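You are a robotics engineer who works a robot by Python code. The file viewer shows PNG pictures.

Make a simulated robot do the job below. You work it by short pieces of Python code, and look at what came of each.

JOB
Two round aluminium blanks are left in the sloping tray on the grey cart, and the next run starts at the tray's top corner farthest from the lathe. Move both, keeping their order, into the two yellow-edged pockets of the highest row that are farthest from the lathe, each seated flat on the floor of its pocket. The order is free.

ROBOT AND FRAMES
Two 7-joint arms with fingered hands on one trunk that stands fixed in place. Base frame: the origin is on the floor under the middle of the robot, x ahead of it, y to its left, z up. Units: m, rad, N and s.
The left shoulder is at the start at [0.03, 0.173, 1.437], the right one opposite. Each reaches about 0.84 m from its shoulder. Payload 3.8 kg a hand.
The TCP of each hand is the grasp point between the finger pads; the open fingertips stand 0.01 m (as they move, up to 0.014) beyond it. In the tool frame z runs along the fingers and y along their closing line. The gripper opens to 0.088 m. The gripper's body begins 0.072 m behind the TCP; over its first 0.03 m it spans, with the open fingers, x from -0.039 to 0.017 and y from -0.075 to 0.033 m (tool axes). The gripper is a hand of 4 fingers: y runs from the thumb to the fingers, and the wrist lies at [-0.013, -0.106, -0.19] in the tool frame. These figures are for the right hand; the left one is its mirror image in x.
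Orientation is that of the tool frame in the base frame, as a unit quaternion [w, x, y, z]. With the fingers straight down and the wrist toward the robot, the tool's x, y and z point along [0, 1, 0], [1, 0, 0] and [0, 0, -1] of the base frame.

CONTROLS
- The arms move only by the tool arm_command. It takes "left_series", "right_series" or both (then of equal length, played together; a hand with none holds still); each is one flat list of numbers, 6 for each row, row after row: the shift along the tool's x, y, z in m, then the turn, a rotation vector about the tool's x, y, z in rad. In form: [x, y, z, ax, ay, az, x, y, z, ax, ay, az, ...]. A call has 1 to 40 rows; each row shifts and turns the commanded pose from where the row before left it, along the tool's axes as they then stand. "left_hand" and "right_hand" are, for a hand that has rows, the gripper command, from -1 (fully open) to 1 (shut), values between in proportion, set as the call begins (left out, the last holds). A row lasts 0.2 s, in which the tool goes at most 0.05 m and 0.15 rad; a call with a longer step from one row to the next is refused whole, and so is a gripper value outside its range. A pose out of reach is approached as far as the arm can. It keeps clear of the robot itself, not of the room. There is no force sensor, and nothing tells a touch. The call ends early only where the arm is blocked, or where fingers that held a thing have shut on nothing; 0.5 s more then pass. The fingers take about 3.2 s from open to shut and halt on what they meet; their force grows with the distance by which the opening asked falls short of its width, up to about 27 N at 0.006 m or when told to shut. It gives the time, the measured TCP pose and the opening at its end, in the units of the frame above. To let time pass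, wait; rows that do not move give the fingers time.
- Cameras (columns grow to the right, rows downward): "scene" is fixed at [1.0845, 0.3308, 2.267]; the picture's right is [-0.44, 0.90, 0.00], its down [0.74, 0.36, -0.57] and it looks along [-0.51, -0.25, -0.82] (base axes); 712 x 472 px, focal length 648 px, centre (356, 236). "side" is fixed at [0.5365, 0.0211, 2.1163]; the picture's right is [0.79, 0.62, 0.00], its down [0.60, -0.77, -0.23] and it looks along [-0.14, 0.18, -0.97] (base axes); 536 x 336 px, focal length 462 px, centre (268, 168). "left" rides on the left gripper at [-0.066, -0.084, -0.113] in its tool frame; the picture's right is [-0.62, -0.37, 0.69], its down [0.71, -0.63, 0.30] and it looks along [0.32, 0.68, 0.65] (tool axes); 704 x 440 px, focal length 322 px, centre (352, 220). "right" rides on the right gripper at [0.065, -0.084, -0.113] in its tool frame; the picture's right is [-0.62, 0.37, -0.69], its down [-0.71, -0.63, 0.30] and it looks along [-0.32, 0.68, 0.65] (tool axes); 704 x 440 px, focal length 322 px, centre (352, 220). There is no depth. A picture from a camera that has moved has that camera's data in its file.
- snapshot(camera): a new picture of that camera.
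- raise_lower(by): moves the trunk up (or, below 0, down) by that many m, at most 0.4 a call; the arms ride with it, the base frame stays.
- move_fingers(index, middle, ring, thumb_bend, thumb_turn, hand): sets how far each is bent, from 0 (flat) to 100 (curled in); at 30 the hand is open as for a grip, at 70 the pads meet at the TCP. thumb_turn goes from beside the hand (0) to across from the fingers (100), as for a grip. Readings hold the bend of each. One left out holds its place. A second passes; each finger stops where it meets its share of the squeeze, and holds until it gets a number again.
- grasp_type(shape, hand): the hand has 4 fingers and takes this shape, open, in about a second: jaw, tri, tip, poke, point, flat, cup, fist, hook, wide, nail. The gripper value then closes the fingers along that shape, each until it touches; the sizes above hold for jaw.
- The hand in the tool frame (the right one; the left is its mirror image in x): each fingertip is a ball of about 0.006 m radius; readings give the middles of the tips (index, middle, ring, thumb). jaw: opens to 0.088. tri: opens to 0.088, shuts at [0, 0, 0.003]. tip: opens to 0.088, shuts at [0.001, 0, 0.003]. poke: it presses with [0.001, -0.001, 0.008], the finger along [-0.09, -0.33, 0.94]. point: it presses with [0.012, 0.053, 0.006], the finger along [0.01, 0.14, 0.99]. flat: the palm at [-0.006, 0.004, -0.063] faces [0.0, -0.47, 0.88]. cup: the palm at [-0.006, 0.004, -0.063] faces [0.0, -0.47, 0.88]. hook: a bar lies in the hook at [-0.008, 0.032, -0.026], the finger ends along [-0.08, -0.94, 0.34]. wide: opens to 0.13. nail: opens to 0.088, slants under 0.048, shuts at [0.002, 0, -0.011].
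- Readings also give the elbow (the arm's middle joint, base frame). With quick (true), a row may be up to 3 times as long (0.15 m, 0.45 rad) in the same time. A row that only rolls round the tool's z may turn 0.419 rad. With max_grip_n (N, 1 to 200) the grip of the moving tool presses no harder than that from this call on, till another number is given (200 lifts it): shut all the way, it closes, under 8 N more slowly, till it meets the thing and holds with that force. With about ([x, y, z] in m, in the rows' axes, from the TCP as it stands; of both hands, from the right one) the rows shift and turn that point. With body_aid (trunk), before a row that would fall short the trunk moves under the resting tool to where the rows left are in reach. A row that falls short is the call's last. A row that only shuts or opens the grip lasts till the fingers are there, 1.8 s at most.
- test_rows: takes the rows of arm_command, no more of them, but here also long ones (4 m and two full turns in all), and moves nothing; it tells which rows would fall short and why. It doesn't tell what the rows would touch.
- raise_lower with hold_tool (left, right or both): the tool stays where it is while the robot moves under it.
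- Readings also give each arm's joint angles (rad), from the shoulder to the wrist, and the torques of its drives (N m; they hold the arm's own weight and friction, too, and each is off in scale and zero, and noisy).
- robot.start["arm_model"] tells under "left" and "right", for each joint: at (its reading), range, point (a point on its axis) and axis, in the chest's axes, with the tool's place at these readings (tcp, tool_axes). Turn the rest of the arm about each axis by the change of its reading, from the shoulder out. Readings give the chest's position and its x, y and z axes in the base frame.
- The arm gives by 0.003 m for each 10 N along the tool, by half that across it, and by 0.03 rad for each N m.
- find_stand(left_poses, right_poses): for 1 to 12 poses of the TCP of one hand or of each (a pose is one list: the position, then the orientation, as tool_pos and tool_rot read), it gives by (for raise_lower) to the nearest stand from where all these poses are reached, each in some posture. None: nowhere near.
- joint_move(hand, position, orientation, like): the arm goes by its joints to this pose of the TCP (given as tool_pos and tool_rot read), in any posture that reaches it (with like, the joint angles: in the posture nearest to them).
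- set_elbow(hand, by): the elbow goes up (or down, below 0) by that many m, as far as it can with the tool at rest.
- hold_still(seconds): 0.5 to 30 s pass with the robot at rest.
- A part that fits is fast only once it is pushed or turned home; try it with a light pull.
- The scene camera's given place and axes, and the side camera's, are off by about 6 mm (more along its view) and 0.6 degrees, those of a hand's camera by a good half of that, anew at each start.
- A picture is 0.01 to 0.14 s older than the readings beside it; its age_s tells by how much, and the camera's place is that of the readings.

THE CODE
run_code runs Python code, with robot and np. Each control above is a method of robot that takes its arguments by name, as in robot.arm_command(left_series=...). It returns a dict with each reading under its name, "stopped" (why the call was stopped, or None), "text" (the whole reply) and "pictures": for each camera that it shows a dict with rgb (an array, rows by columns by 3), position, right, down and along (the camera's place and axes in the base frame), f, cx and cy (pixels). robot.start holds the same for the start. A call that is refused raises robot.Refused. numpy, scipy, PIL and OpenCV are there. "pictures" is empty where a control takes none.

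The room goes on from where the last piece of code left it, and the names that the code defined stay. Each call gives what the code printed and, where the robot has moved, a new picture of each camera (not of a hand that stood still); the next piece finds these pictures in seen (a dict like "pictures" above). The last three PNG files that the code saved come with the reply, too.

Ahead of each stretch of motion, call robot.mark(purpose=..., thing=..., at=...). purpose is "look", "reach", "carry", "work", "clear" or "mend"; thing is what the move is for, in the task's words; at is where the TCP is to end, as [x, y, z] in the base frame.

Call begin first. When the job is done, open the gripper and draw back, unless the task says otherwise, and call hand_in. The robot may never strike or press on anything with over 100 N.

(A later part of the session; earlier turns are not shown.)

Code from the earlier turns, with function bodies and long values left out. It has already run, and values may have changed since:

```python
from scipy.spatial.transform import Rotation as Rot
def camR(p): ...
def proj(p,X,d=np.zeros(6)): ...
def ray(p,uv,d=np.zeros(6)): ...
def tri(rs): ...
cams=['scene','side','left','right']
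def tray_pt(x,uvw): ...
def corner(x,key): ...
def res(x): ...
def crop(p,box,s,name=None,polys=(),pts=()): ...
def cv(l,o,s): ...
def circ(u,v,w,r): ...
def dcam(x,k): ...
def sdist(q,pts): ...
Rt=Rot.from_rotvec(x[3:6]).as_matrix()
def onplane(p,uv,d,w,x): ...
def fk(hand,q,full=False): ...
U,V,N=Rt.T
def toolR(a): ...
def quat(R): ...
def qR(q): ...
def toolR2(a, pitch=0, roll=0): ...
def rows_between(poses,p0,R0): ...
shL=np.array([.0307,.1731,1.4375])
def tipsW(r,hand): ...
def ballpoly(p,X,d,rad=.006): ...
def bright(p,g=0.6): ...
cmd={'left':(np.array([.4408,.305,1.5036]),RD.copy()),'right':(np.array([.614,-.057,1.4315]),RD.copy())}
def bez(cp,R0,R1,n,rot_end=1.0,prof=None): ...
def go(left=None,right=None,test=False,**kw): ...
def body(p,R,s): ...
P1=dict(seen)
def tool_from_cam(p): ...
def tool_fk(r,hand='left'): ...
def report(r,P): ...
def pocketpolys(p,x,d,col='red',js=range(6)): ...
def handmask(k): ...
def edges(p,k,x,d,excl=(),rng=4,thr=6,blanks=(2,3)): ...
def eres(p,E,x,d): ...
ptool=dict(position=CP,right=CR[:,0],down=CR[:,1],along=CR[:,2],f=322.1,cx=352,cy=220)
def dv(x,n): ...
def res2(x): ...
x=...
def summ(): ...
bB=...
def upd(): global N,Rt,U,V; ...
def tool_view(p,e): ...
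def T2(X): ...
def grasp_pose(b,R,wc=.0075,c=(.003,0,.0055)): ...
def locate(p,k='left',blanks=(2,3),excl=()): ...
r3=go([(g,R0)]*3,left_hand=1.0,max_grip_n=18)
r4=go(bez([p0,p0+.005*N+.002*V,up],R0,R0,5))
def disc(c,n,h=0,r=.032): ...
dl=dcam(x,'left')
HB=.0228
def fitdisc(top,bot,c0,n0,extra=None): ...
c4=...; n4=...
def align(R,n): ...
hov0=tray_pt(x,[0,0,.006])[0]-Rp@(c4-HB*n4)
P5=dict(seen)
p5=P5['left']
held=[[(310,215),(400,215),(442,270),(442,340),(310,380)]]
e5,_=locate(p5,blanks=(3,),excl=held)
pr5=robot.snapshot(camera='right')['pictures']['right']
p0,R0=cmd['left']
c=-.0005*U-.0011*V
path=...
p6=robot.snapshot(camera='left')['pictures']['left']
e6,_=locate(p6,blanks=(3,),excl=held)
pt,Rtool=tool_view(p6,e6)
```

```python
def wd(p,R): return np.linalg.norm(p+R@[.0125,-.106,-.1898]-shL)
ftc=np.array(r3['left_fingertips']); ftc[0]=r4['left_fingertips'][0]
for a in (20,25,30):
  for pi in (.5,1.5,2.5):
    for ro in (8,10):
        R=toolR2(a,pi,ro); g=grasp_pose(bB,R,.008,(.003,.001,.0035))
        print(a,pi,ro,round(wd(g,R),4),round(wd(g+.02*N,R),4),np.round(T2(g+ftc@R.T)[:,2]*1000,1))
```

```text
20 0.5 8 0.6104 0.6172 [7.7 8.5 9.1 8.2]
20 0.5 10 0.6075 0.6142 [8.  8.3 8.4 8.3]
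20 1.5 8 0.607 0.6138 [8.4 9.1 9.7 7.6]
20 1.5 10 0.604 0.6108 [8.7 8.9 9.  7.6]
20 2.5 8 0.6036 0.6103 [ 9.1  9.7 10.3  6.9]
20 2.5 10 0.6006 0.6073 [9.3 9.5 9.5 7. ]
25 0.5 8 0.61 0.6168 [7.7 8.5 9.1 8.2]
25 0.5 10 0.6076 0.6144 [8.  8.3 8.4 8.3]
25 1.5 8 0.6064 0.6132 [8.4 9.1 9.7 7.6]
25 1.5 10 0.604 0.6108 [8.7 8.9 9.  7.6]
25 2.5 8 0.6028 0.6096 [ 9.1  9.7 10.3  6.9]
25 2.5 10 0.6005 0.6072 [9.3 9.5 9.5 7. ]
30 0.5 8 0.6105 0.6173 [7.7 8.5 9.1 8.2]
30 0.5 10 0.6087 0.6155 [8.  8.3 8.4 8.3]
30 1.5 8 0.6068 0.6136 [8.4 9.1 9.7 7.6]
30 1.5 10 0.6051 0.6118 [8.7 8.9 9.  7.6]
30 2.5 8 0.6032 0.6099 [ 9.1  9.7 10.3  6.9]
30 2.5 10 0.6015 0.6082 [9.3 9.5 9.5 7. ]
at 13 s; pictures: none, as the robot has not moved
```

```python
RB=toolR2(27,1.5,8.5); gB=grasp_pose(bB,RB,.008,(.003,.001,.0035)); hovB=gB+.024*N
p0,R0=cmd['left']; top0=p0+.022*N+.002*R0[:,1]
rise=[(p0+.003*N+.0015*R0[:,1],R0),(p0+.011*N+.002*R0[:,1],R0),(top0,R0)]
over=bez([top0,top0+.03*N+.005*U,hovB+.025*N-.04*U,hovB],R0,RB,13,.8,prof=lambda t:.88*(1-np.cos(np.pi*t))/2+.12*np.sin(np.pi*t/2))
print(max(wd(*a) for a in over),[round(T2(a[0])[0,2],3) for a in over])
t=robot.test_rows(left_series=rows_between(rise+over,p0,R0))['text']; print(t)
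assert 'every row is in reach' in t
robot.mark(purpose="clear",thing="the aluminium blank in the corner pocket",at=[float(v) for v in top0])
r7=go([(p0,R0)]*2,left_hand=-0.9)
assert r7['left_opening']>.076
robot.mark(purpose="reach",thing="the aluminium blank nearer the lathe",at=[float(v) for v in hovB])
r8=go(rise+over)
```

```text
0.6141147700818419 [np.float64(0.041), np.float64(0.046), np.float64(0.051), np.float64(0.054), np.float64(0.055), np.float64(0.056), np.float64(0.055), np.float64(0.053), np.float64(0.05), np.float64(0.046), np.float64(0.042), np.float64(0.038), np.float64(0.036)]
every row is in reach
left fingertips at the last pose, as now bent (base frame): [[0.727, 0.23, 1.224], [0.724, 0.243, 1.23], [0.719, 0.254, 1.237], [0.662, 0.21, 1.241]]
t: 14.0
left_tool_pos: [0.4762, 0.0177, 1.2163]
left_tool_rot: [-0.208, 0.591, 0.779, 0.008]
left_opening: 0.0811
left_shape: jaw
left_bend: [33.0, 32.0, 32.0, 35.0, 97.0]
left_fingertips: [[-0.0044, 0.0462, 0.0029], [0.009, 0.0483, 0.0031], [0.0228, 0.0488, -0.0001], [-0.0003, -0.0473, 0.0027]]
left_joint angles: [-0.567, 0.97, -0.133, 1.7, -1.035, 0.859, 1.447]
left_joint torques: [-5.71, -11.99, 0.55, -2.41, -0.18, 0.19, 0.03]
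left_elbow: [0.2745, 0.0836, 1.634]
right_tool_pos: [0.5001, -0.2802, 1.3796]
right_tool_rot: [0.002, 0.244, 0.97, 0.0]
right_opening: 0.0875
right_shape: jaw
right_bend: [30.0, 30.0, 30.0, 30.0, 97.0]
right_fingertips: [[0.0052, 0.0484, 0.0018], [-0.0082, 0.0501, 0.0024], [-0.0228, 0.0497, -0.0002], [-0.0005, -0.0501, 0.0011]]
right_joint angles: [0.707, 0.475, 0.532, 1.538, 0.072, 0.956, -1.421]
right_joint torques: [-4.31, -13.0, 4.66, -3.36, 0.62, -0.04, 0.04]
right_elbow: [0.1762, -0.3613, 1.6611]
left joints allow a turn about the tool's z of: [2.793, -1.571]
trunk travel left (down, up): [-0.443, 0.147]
chest position: [0.0012, -0.0005, 1.4374]
chest axes: [[1.0, 0.0, -0.0004], [0.0, 1.0, 0.0001], [0.0004, -0.0001, 1.0]]
stopped None cmd [0.4736 0.0182 1.2182] [-0.208  0.592  0.779  0.01 ]
t: 17.5
left_tool_pos: [0.6933, 0.2211, 1.2355]
left_tool_rot: [-0.185, 0.574, 0.798, 0.005]
left_opening: 0.0807
left_shape: jaw
left_bend: [33.0, 32.0, 32.0, 35.0, 97.0]
left_fingertips: [[-0.005, 0.0447, 0.0041], [0.009, 0.0483, 0.0031], [0.0228, 0.0488, -0.0001], [-0.0003, -0.0473, 0.0027]]
left_joint angles: [-0.035, 1.314, -0.021, 0.548, -0.845, 1.058, 0.545]
left_joint torques: [-8.4, -15.95, 0.35, -3.23, -0.27, -0.3, 0.09]
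left_elbow: [0.3543, 0.1813, 1.4836]
right_tool_pos: [0.5001, -0.28, 1.3796]
right_tool_rot: [0.002, 0.244, 0.97, 0.0]
right_opening: 0.0875
right_shape: jaw
right_bend: [30.0, 30.0, 30.0, 30.0, 97.0]
right_fingertips: [[0.0052, 0.0484, 0.0018], [-0.0082, 0.0501, 0.0024], [-0.0228, 0.0497, -0.0002], [-0.0005, -0.0501, 0.0011]]
right_joint angles: [0.707, 0.475, 0.532, 1.538, 0.072, 0.956, -1.421]
right_joint torques: [-4.1, -12.67, 4.63, -3.36, 0.57, -0.02, 0.02]
right_elbow: [0.1762, -0.3613, 1.6611]
left joints allow a turn about the tool's z of: [0.524, -0.175]
trunk travel left (down, up): [-0.443, 0.147]
chest position: [0.0012, -0.0004, 1.4374]
chest axes: [[1.0, 0.0, -0.0004], [0.0, 1.0, 0.0], [0.0004, 0.0, 1.0]]
stopped None cmd [0.6918 0.2204 1.2385] [-0.182  0.574  0.799  0.007]
at 18 s; pictures: scene, left, side
```

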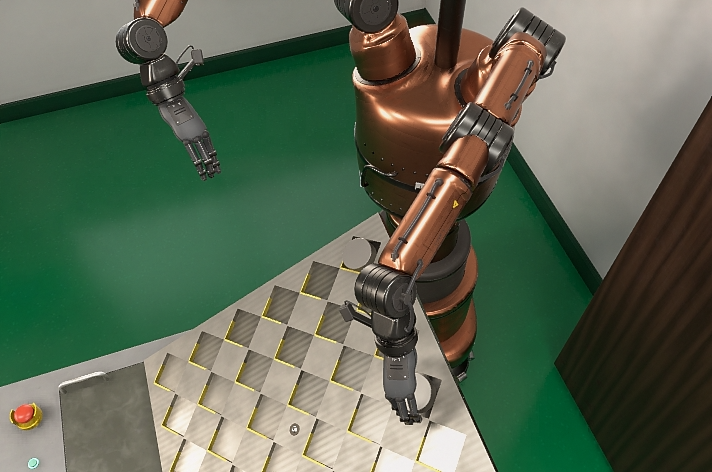

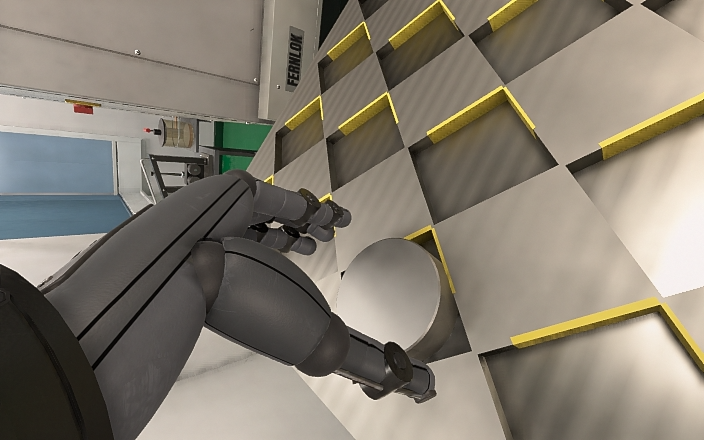

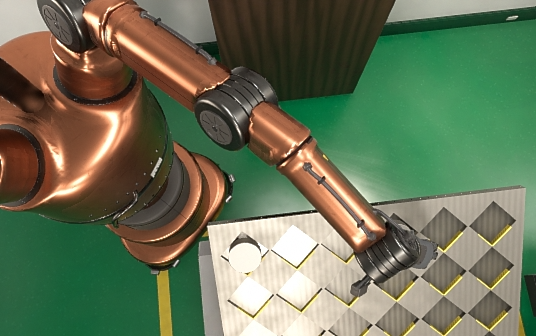

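```python
P8=dict(seen); p8=P8['left']
e8,_=locate(p8,blanks=(0,3)); pt,Rtool=tool_view(p8,e8); off=pt-cmd['left'][0]; print('true-cmd (tray)',np.round(off@Rt*1000,1),T2(pt),np.degrees(Rot.from_matrix(RB.T@Rtool).as_rotvec()))
bB2=np.array([3*x[6]-.0004,-.003,.0132,.032])
crop(bright(p8,.7),(300,195,490,405),7,'o_left.png',[(proj(p8,tray_pt(x,circ(bB2[0],bB2[1],w,.032)),dl+e8),'cyan') for w in (.0132,-.0096)]+pocketpolys(p8,x,dl+e8))
pr8=robot.snapshot(camera='right')['pictures']['right']
crop(bright(pr8,.7),(195,0,315,110),8,'o_right.png',[(proj(P1['right'],tray_pt(x,circ(-.0004,-.003,w,.032)),dv(x,5)),'cyan') for w in (.0132,)])
```

```text
edges 107 med 0.09 e [-0.8 -1.5 -1.7  0.7 -0.4 -0. ]
true-cmd (tray) [-0.1  0.4 -0.6] [[ 0.29253334 -0.00346621  0.03527963]] [0.28551063 0.23271735 0.07660934]
at 18 s; pictures: o_left.png, o_right.png
```

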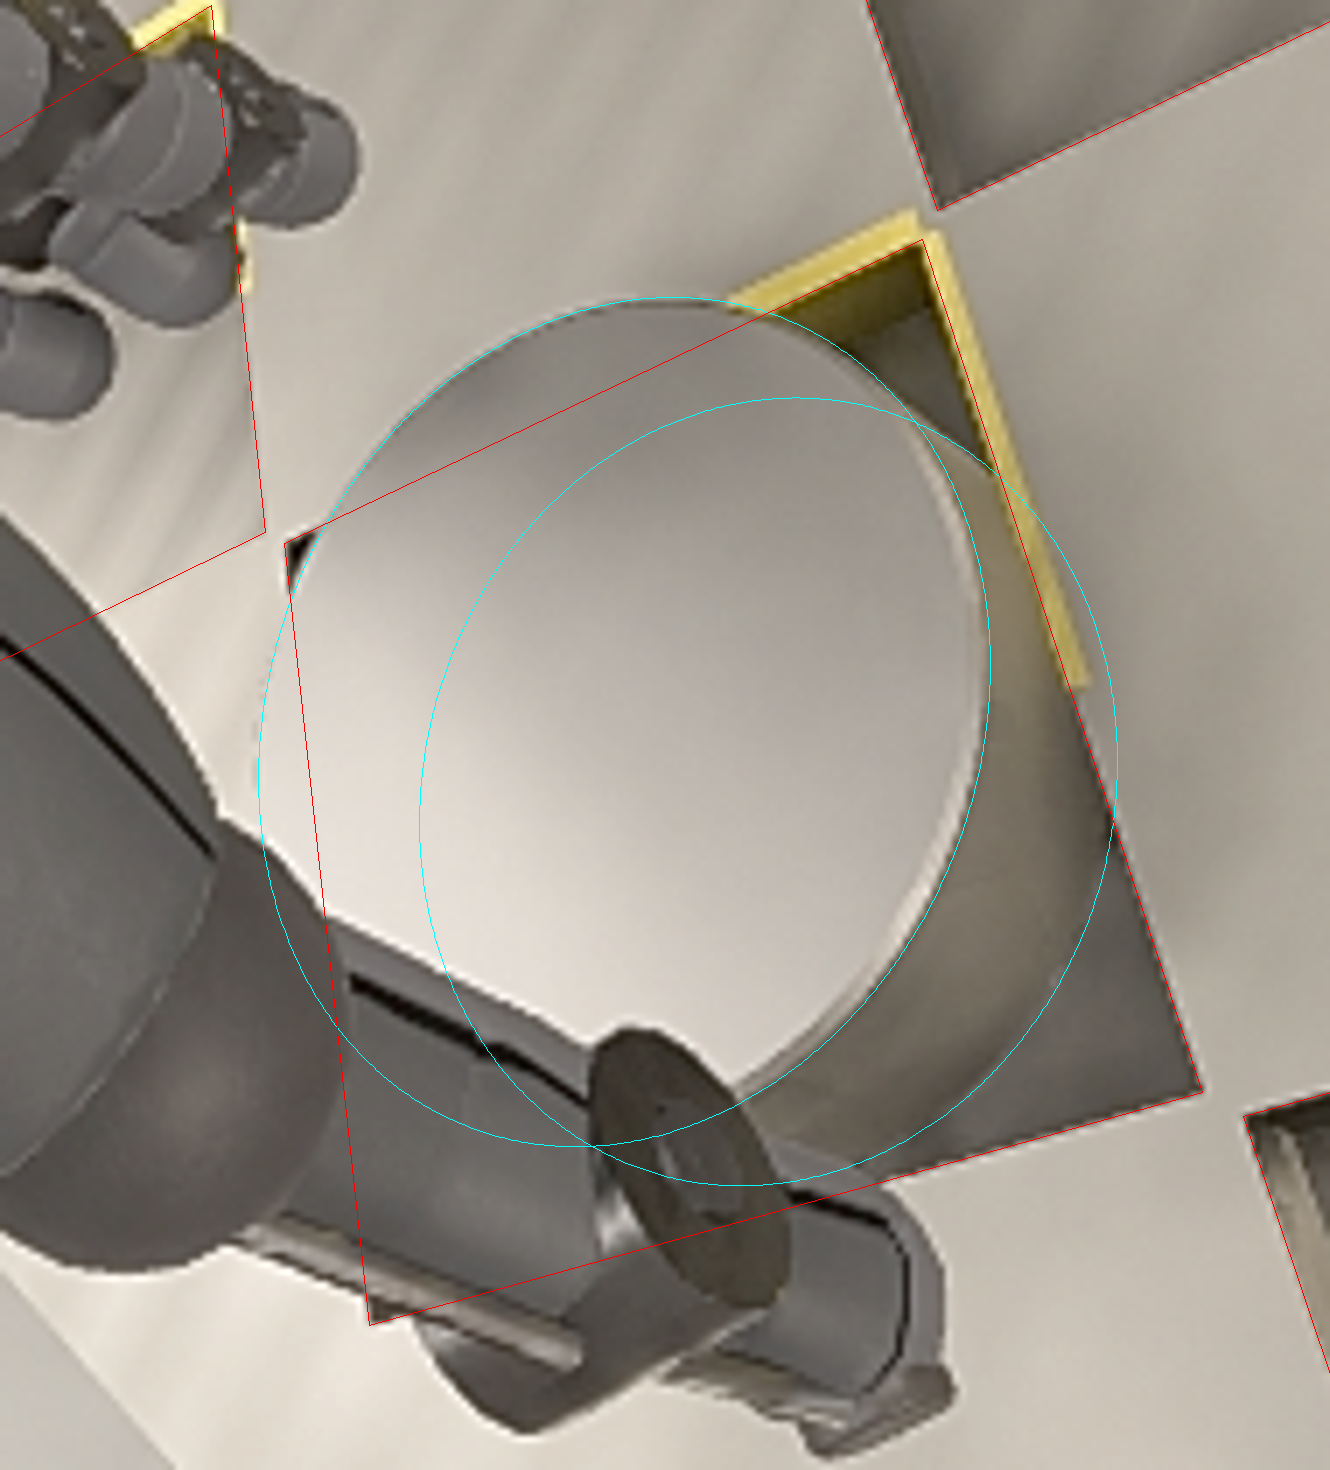

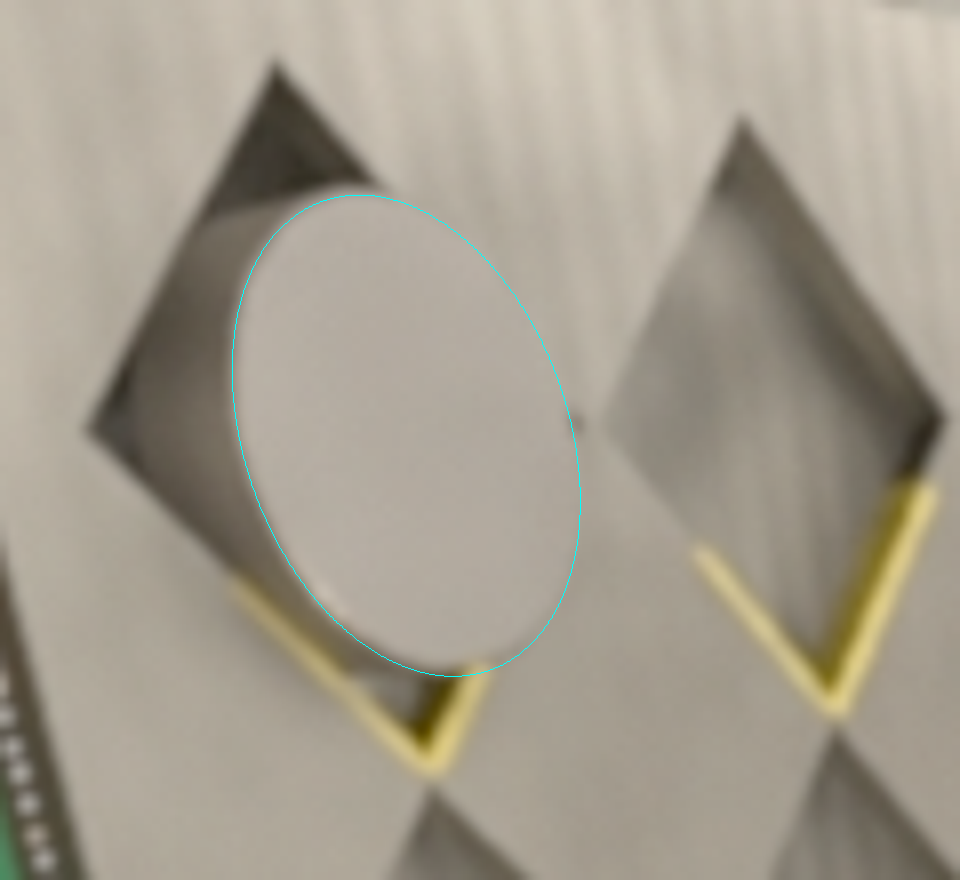

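```python
bB2=np.array([3*x[6]-.0003,-.0026,.0132,.032])
gB=grasp_pose(bB2,RB,.0083,(.003,.001,.0035)); p0,R0=cmd['left']
robot.mark(purpose="reach",thing="the aluminium blank nearer the lathe",at=[float(v) for v in gB])
r9=go(bez([p0,gB-.5*off],R0,RB,5))
p9=robot.snapshot(camera='left')['pictures']['left']
e9,_=locate(p9,blanks=(0,3)); pt,Rtool=tool_view(p9,e9); print('true-cmd (tray)',np.round((pt-cmd['left'][0])@Rt*1000,1),T2(pt))
tp=T2(pt+np.array(r9['left_fingertips'])@Rtool.T); print(np.round(tp,4),np.round(np.linalg.norm(tp[:,:2]-bB2[:2],axis=1)-.038,4)); print(T2(pt+ftc@Rtool.T)[:,2])
```

```text
t: 19.1
left_tool_pos: [0.6842, 0.228, 1.2177]
left_tool_rot: [-0.185, 0.574, 0.798, 0.006]
left_opening: 0.0807
left_shape: jaw
left_bend: [33.0, 32.0, 32.0, 35.0, 97.0]
left_fingertips: [[-0.0051, 0.0449, 0.0026], [0.009, 0.0483, 0.0031], [0.0228, 0.0488, -0.0001], [-0.0003, -0.0473, 0.0027]]
left_joint angles: [-0.023, 1.283, -0.045, 0.674, -0.862, 0.976, 0.606]
left_joint torques: [-8.08, -15.55, 0.49, -3.37, -0.22, -0.15, 0.04]
left_elbow: [0.3484, 0.1877, 1.4921]
right_tool_pos: [0.5001, -0.2801, 1.3796]
right_tool_rot: [0.002, 0.244, 0.97, 0.0]
right_opening: 0.0875
right_shape: jaw
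right_bend: [30.0, 30.0, 30.0, 30.0, 97.0]
right_fingertips: [[0.0052, 0.0484, 0.0018], [-0.0082, 0.0501, 0.0024], [-0.0228, 0.0497, -0.0002], [-0.0005, -0.0501, 0.0011]]
right_joint angles: [0.707, 0.475, 0.532, 1.538, 0.072, 0.956, -1.421]
right_joint torques: [-4.23, -12.95, 4.61, -3.2, 0.61, -0.04, 0.02]
right_elbow: [0.1762, -0.3613, 1.6611]
left joints allow a turn about the tool's z of: [0.698, -0.349]
trunk travel left (down, up): [-0.443, 0.147]
chest position: [0.0012, -0.0004, 1.4374]
chest axes: [[1.0, 0.0, -0.0003], [0.0, 1.0, 0.0001], [0.0003, -0.0001, 1.0]]
stopped None cmd [0.6841 0.228  1.2178] [-0.182  0.574  0.799  0.007]
edges 95 med 0.03 e [-1.8 -0.9 -1.   1.2  0.2 -0.5]
true-cmd (tray) [ 0.1 -0.1 -0.5] [[ 0.29276769 -0.00461491  0.01201162]]
[[ 0.3303 -0.0299  0.0112]
 [ 0.3397 -0.0191  0.0087]
 [ 0.3465 -0.0068  0.0099]
 [ 0.2504  0.0163  0.0083]] [0.0069 0.0099 0.014  0.0101]
[0.00843995 0.00910416 0.00958063 0.00783397]
at 19 s; pictures: scene, left, side
```

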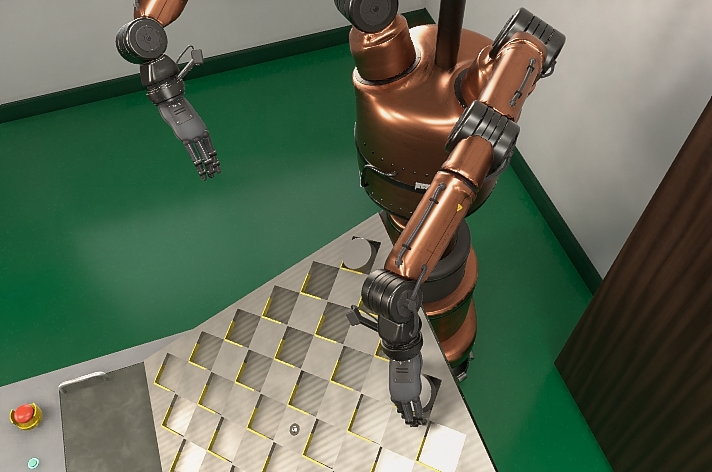

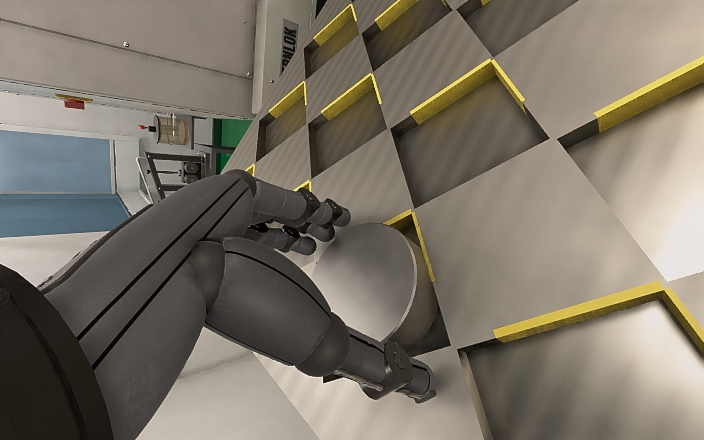

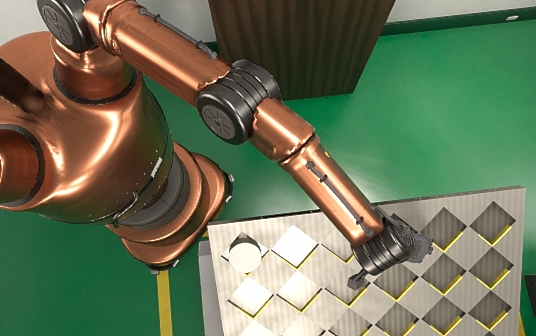

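```python
p0,R0=cmd['left']
r10=go([(p0,R0)]*5,left_hand=1.0,max_grip_n=18)
p10=robot.snapshot(camera='left')['pictures']['left']
e10,_=locate(p10,blanks=(0,3)); pt,Rtool=tool_view(p10,e10); print('true-cmd (tray)',np.round((pt-cmd['left'][0])@Rt*1000,1),T2(pt))
tp=T2(pt+np.array(r10['left_fingertips'])@Rtool.T); print(np.round(tp,4),np.round(np.linalg.norm(tp[:,:2]-bB2[:2],axis=1)-.038,4))
crop(bright(p10,.7),(280,185,480,400),6,'o_left.png',[(proj(p10,tray_pt(x,circ(bB2[0],bB2[1],w,.032)),dl+e10),'cyan') for w in (.0132,-.0096)])
```

```text
t: 21.3
left_tool_pos: [0.6827, 0.2273, 1.2161]
left_tool_rot: [-0.185, 0.573, 0.798, 0.004]
left_opening: 0.0574
left_shape: jaw
left_bend: [39.0, 41.0, 44.0, 51.0, 99.0]
left_fingertips: [[-0.0051, 0.0381, 0.0053], [0.0091, 0.0383, 0.0038], [0.0227, 0.0358, 0.0001], [0.0003, -0.0319, 0.0028]]
left_joint angles: [-0.023, 1.283, -0.045, 0.675, -0.86, 0.977, 0.607]
left_joint torques: [-8.16, -16.17, 0.29, -3.57, -0.44, -0.87, 0.1]
left_elbow: [0.3484, 0.1877, 1.4921]
right_tool_pos: [0.5005, -0.2791, 1.3798]
right_tool_rot: [0.002, 0.244, 0.97, 0.0]
right_opening: 0.0875
right_shape: jaw
right_bend: [30.0, 30.0, 30.0, 30.0, 97.0]
right_fingertips: [[0.0052, 0.0484, 0.0018], [-0.0082, 0.0501, 0.0024], [-0.0228, 0.0497, -0.0002], [-0.0005, -0.0501, 0.0011]]
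right_joint angles: [0.707, 0.475, 0.532, 1.538, 0.072, 0.956, -1.421]
right_joint torques: [-4.2, -12.67, 4.42, -3.19, 0.59, -0.05, 0.03]
right_elbow: [0.1762, -0.3613, 1.6611]
left joints allow a turn about the tool's z of: [0.698, -0.349]
trunk travel left (down, up): [-0.443, 0.147]
chest position: [0.0006, -0.0005, 1.4374]
chest axes: [[1.0, 0.0, 0.0001], [0.0, 1.0, 0.0002], [-0.0001, -0.0002, 1.0]]
stopped None cmd [0.6841 0.228  1.2178] [-0.182  0.574  0.799  0.007]
edges 95 med 0.09 e [-1.9 -0.3 -1.2  0.3 -0.2 -0.9]
true-cmd (tray) [-1.3  0.5 -0.7] [[ 0.29134501 -0.00397302  0.01181309]]
[[ 3.227e-01 -2.650e-02  8.000e-03]
 [ 3.294e-01 -1.390e-02  7.500e-03]
 [ 3.335e-01 -3.000e-04  9.200e-03]
 [ 2.629e-01  1.040e-02  8.400e-03]] [-0.0012 -0.0015  0.0009 -0.0037]
at 21 s; pictures: scene, left, side, o_left.png
```

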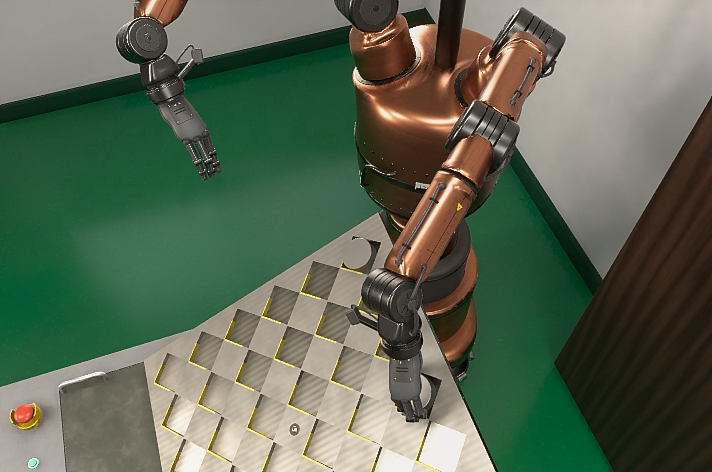

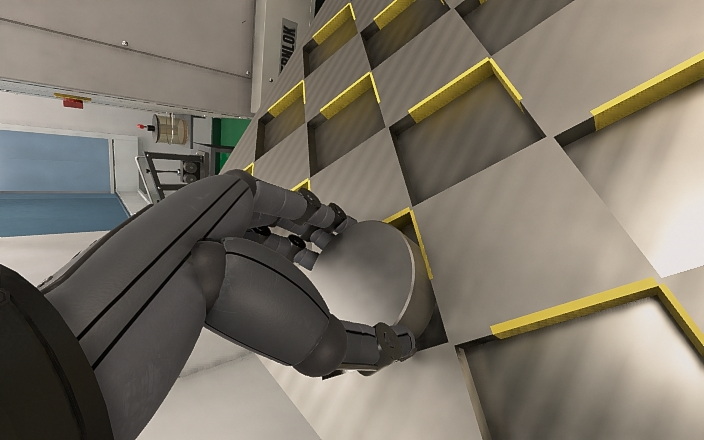

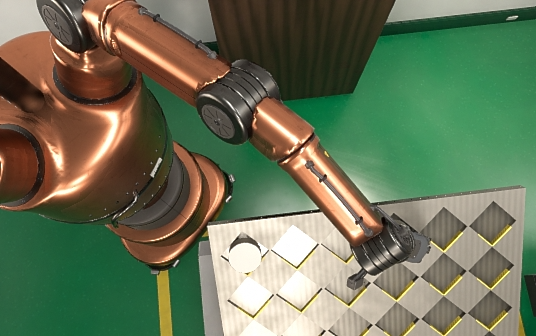

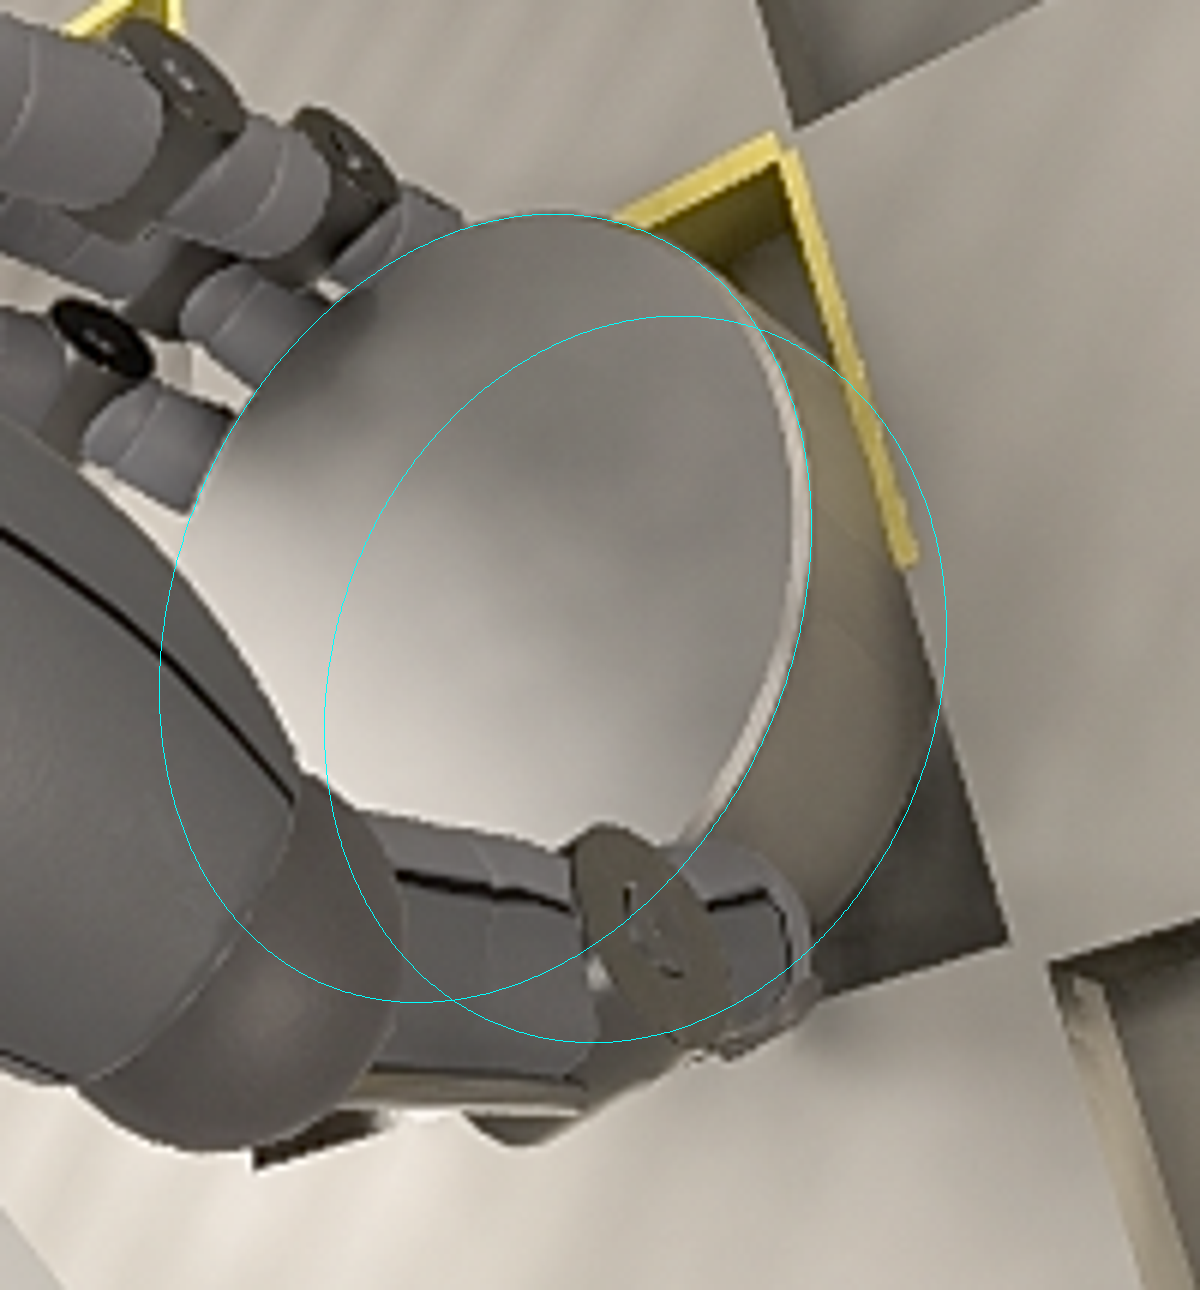

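```python
cB=(tray_pt(x,bB2[:3])[0]-pt)@Rtool; nB=N@Rtool; print(cB,nB)
p0,R0=cmd['left']; sh=-.0025*R0[:,1]+.001*V; sh-=N*(sh@N)
lift=[(p0+.7*sh+.0015*N,R0),(p0+sh+.005*N,R0),(p0+sh+.0105*N,R0),(p0+sh+.017*N,R0)]
nE=(nB+n4)/np.linalg.norm(nB+n4); Rp=align(R0,nE)
hov1=tray_pt(x,[x[6],0,.007])[0]-Rp@(c4-HB*nE)
t0=lift[-1][0]
over=bez([t0,t0+.028*N-.012*U,hov1+.025*N+.015*U,hov1],R0,Rp,15,.8,prof=lambda t:.78*(1-np.cos(np.pi*t))/2+.22*np.sin(np.pi*t/2))
print(max(wd(*a) for a in lift+over),[float(round(T2(p+disc(cB,nB,HB)@R.T)[:,2].min(),4)) for p,R in lift+over])
t=robot.test_rows(left_series=rows_between(lift+over,p0,R0))['text']; print(t)
assert 'every row is in reach' in t
robot.mark(purpose="carry",thing="the aluminium blank nearer the lathe",at=[float(v) for v in hov1-.017*N])
r11=go(lift+over)
p11=robot.snapshot(camera='left')['pictures']['left']
e11,_=locate(p11,blanks=(0,),excl=held); pt,Rtool=tool_view(p11,e11); print('true-cmd (tray)',np.round((pt-cmd['left'][0])@Rt*1000,1),T2(pt))
crop(bright(p11,.7),(290,195,480,395),8,'o_left.png',[(proj(ptool,disc(cB,nB,h),dl),'cyan') for h in (0,HB)])
```

```text
[ 0.00252298  0.00237618 -0.00172033] [-0.14324849  0.01938677 -0.98949685]
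0.6093685205958622 [-0.0077, -0.0042, 0.0013, 0.0078, 0.0128, 0.0175, 0.0213, 0.0242, 0.0262, 0.0272, 0.0273, 0.0265, 0.0249, 0.0226, 0.0196, 0.016, 0.012, 0.0084, 0.0068]
every row is in reach
left fingertips at the last pose, as now bent (base frame): [[0.583, 0.094, 1.218], [0.58, 0.106, 1.225], [0.574, 0.117, 1.233], [0.518, 0.074, 1.236]]
t: 23.2
left_tool_pos: [0.6729, 0.1961, 1.2434]
left_tool_rot: [-0.183, 0.574, 0.798, 0.007]
left_opening: 0.0301
left_shape: jaw
left_bend: [48.0, 56.0, 50.0, 64.0, 100.0]
left_fingertips: [[-0.0057, 0.0304, 0.0039], [0.0096, 0.0211, 0.0037], [0.0233, 0.0276, 0.0001], [-0.0005, -0.01, 0.0013]]
left_joint angles: [-0.099, 1.187, -0.066, 0.82, -0.869, 0.983, 0.693]
left_joint torques: [-7.61, -14.71, 0.51, -3.59, -0.18, -0.14, 0.01]
left_elbow: [0.3402, 0.1754, 1.5278]
right_tool_pos: [0.5, -0.2804, 1.3811]
right_tool_rot: [0.002, 0.244, 0.97, 0.0]
right_opening: 0.0875
right_shape: jaw
right_bend: [30.0, 30.0, 30.0, 30.0, 97.0]
right_fingertips: [[0.0052, 0.0484, 0.0018], [-0.0082, 0.0501, 0.0024], [-0.0228, 0.0497, -0.0002], [-0.0005, -0.0501, 0.0011]]
right_joint angles: [0.707, 0.475, 0.532, 1.538, 0.072, 0.956, -1.421]
right_joint torques: [-4.24, -12.51, 4.4, -3.26, 0.6, -0.05, 0.01]
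right_elbow: [0.1762, -0.3613, 1.6611]
left joints allow a turn about the tool's z of: [0.873, -0.524]
trunk travel left (down, up): [-0.444, 0.146]
chest position: [0.0011, -0.0006, 1.4374]
chest axes: [[1.0, 0.0, -0.0003], [0.0, 1.0, 0.0002], [0.0003, -0.0002, 1.0]]
stopped in row 8 (left hand): the held thing left the tool; the commanded pose is now the measured one
stopped stopped in row 8 (left hand): the held thing left the tool; the commanded pose is now the measured one cmd [0.5479 0.0838 1.2337] [-0.196  0.573  0.796  0.011]
edges 101 med 0.07 e [-1.   0.5 -1.9  0.2  1.5 -0.4]
true-cmd (tray) [166.7  -1.1  14.1] [[ 0.26107504 -0.00263383  0.04300445]]
at 23 s; pictures: scene, left, side, o_left.png
```

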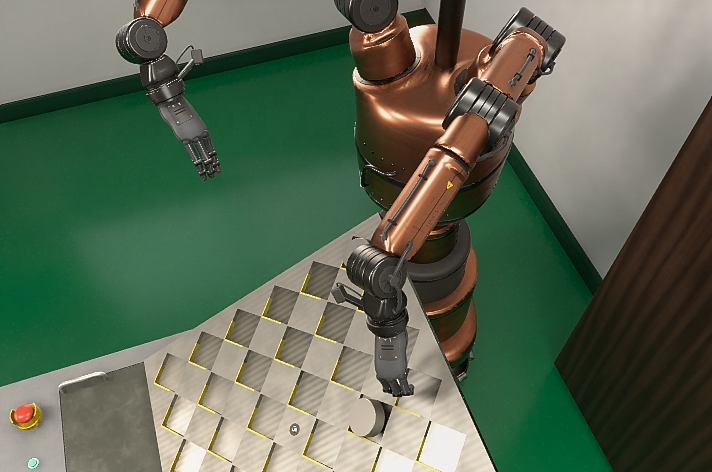

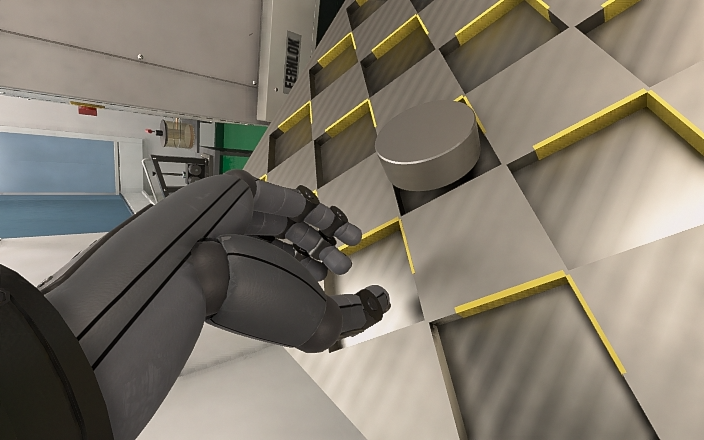

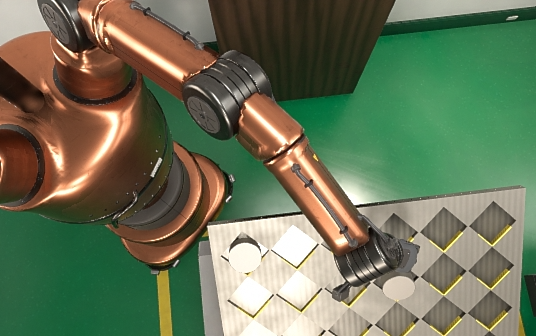

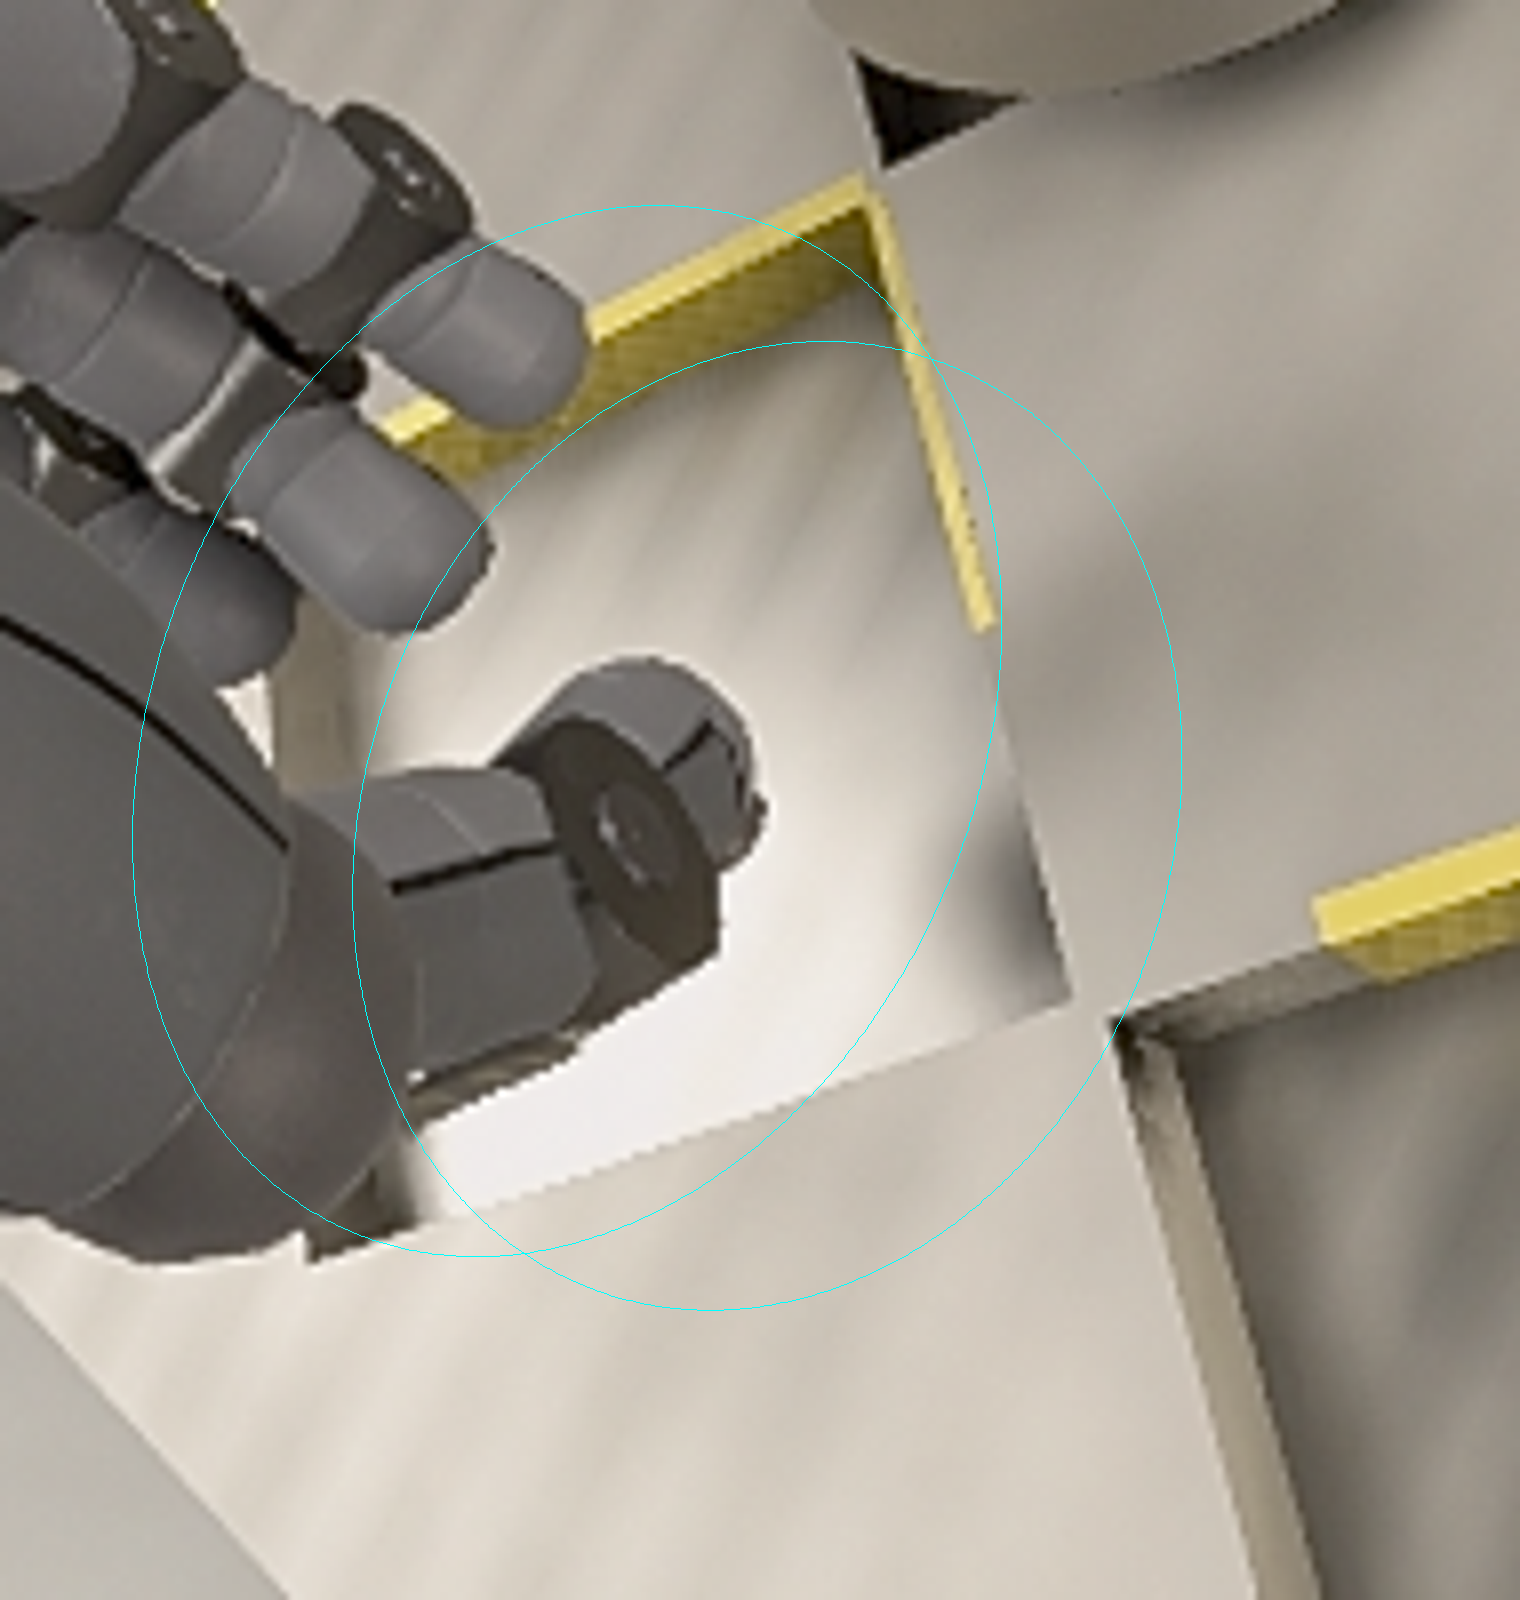

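```python
P11=dict(seen)
Q={k:robot.snapshot(camera=k)['pictures'][k] for k in cams}
crop(bright(Q['left'],.8),(230,0,704,440),3,'o_left.png')
crop(bright(Q['right'],.8),(170,0,440,350),4,'o_right.png')
crop(Q['scene'],(130,200,520,472),4,'o_scene.png')
```

```text
at 24 s; pictures: o_left.png, o_right.png, o_scene.png
```

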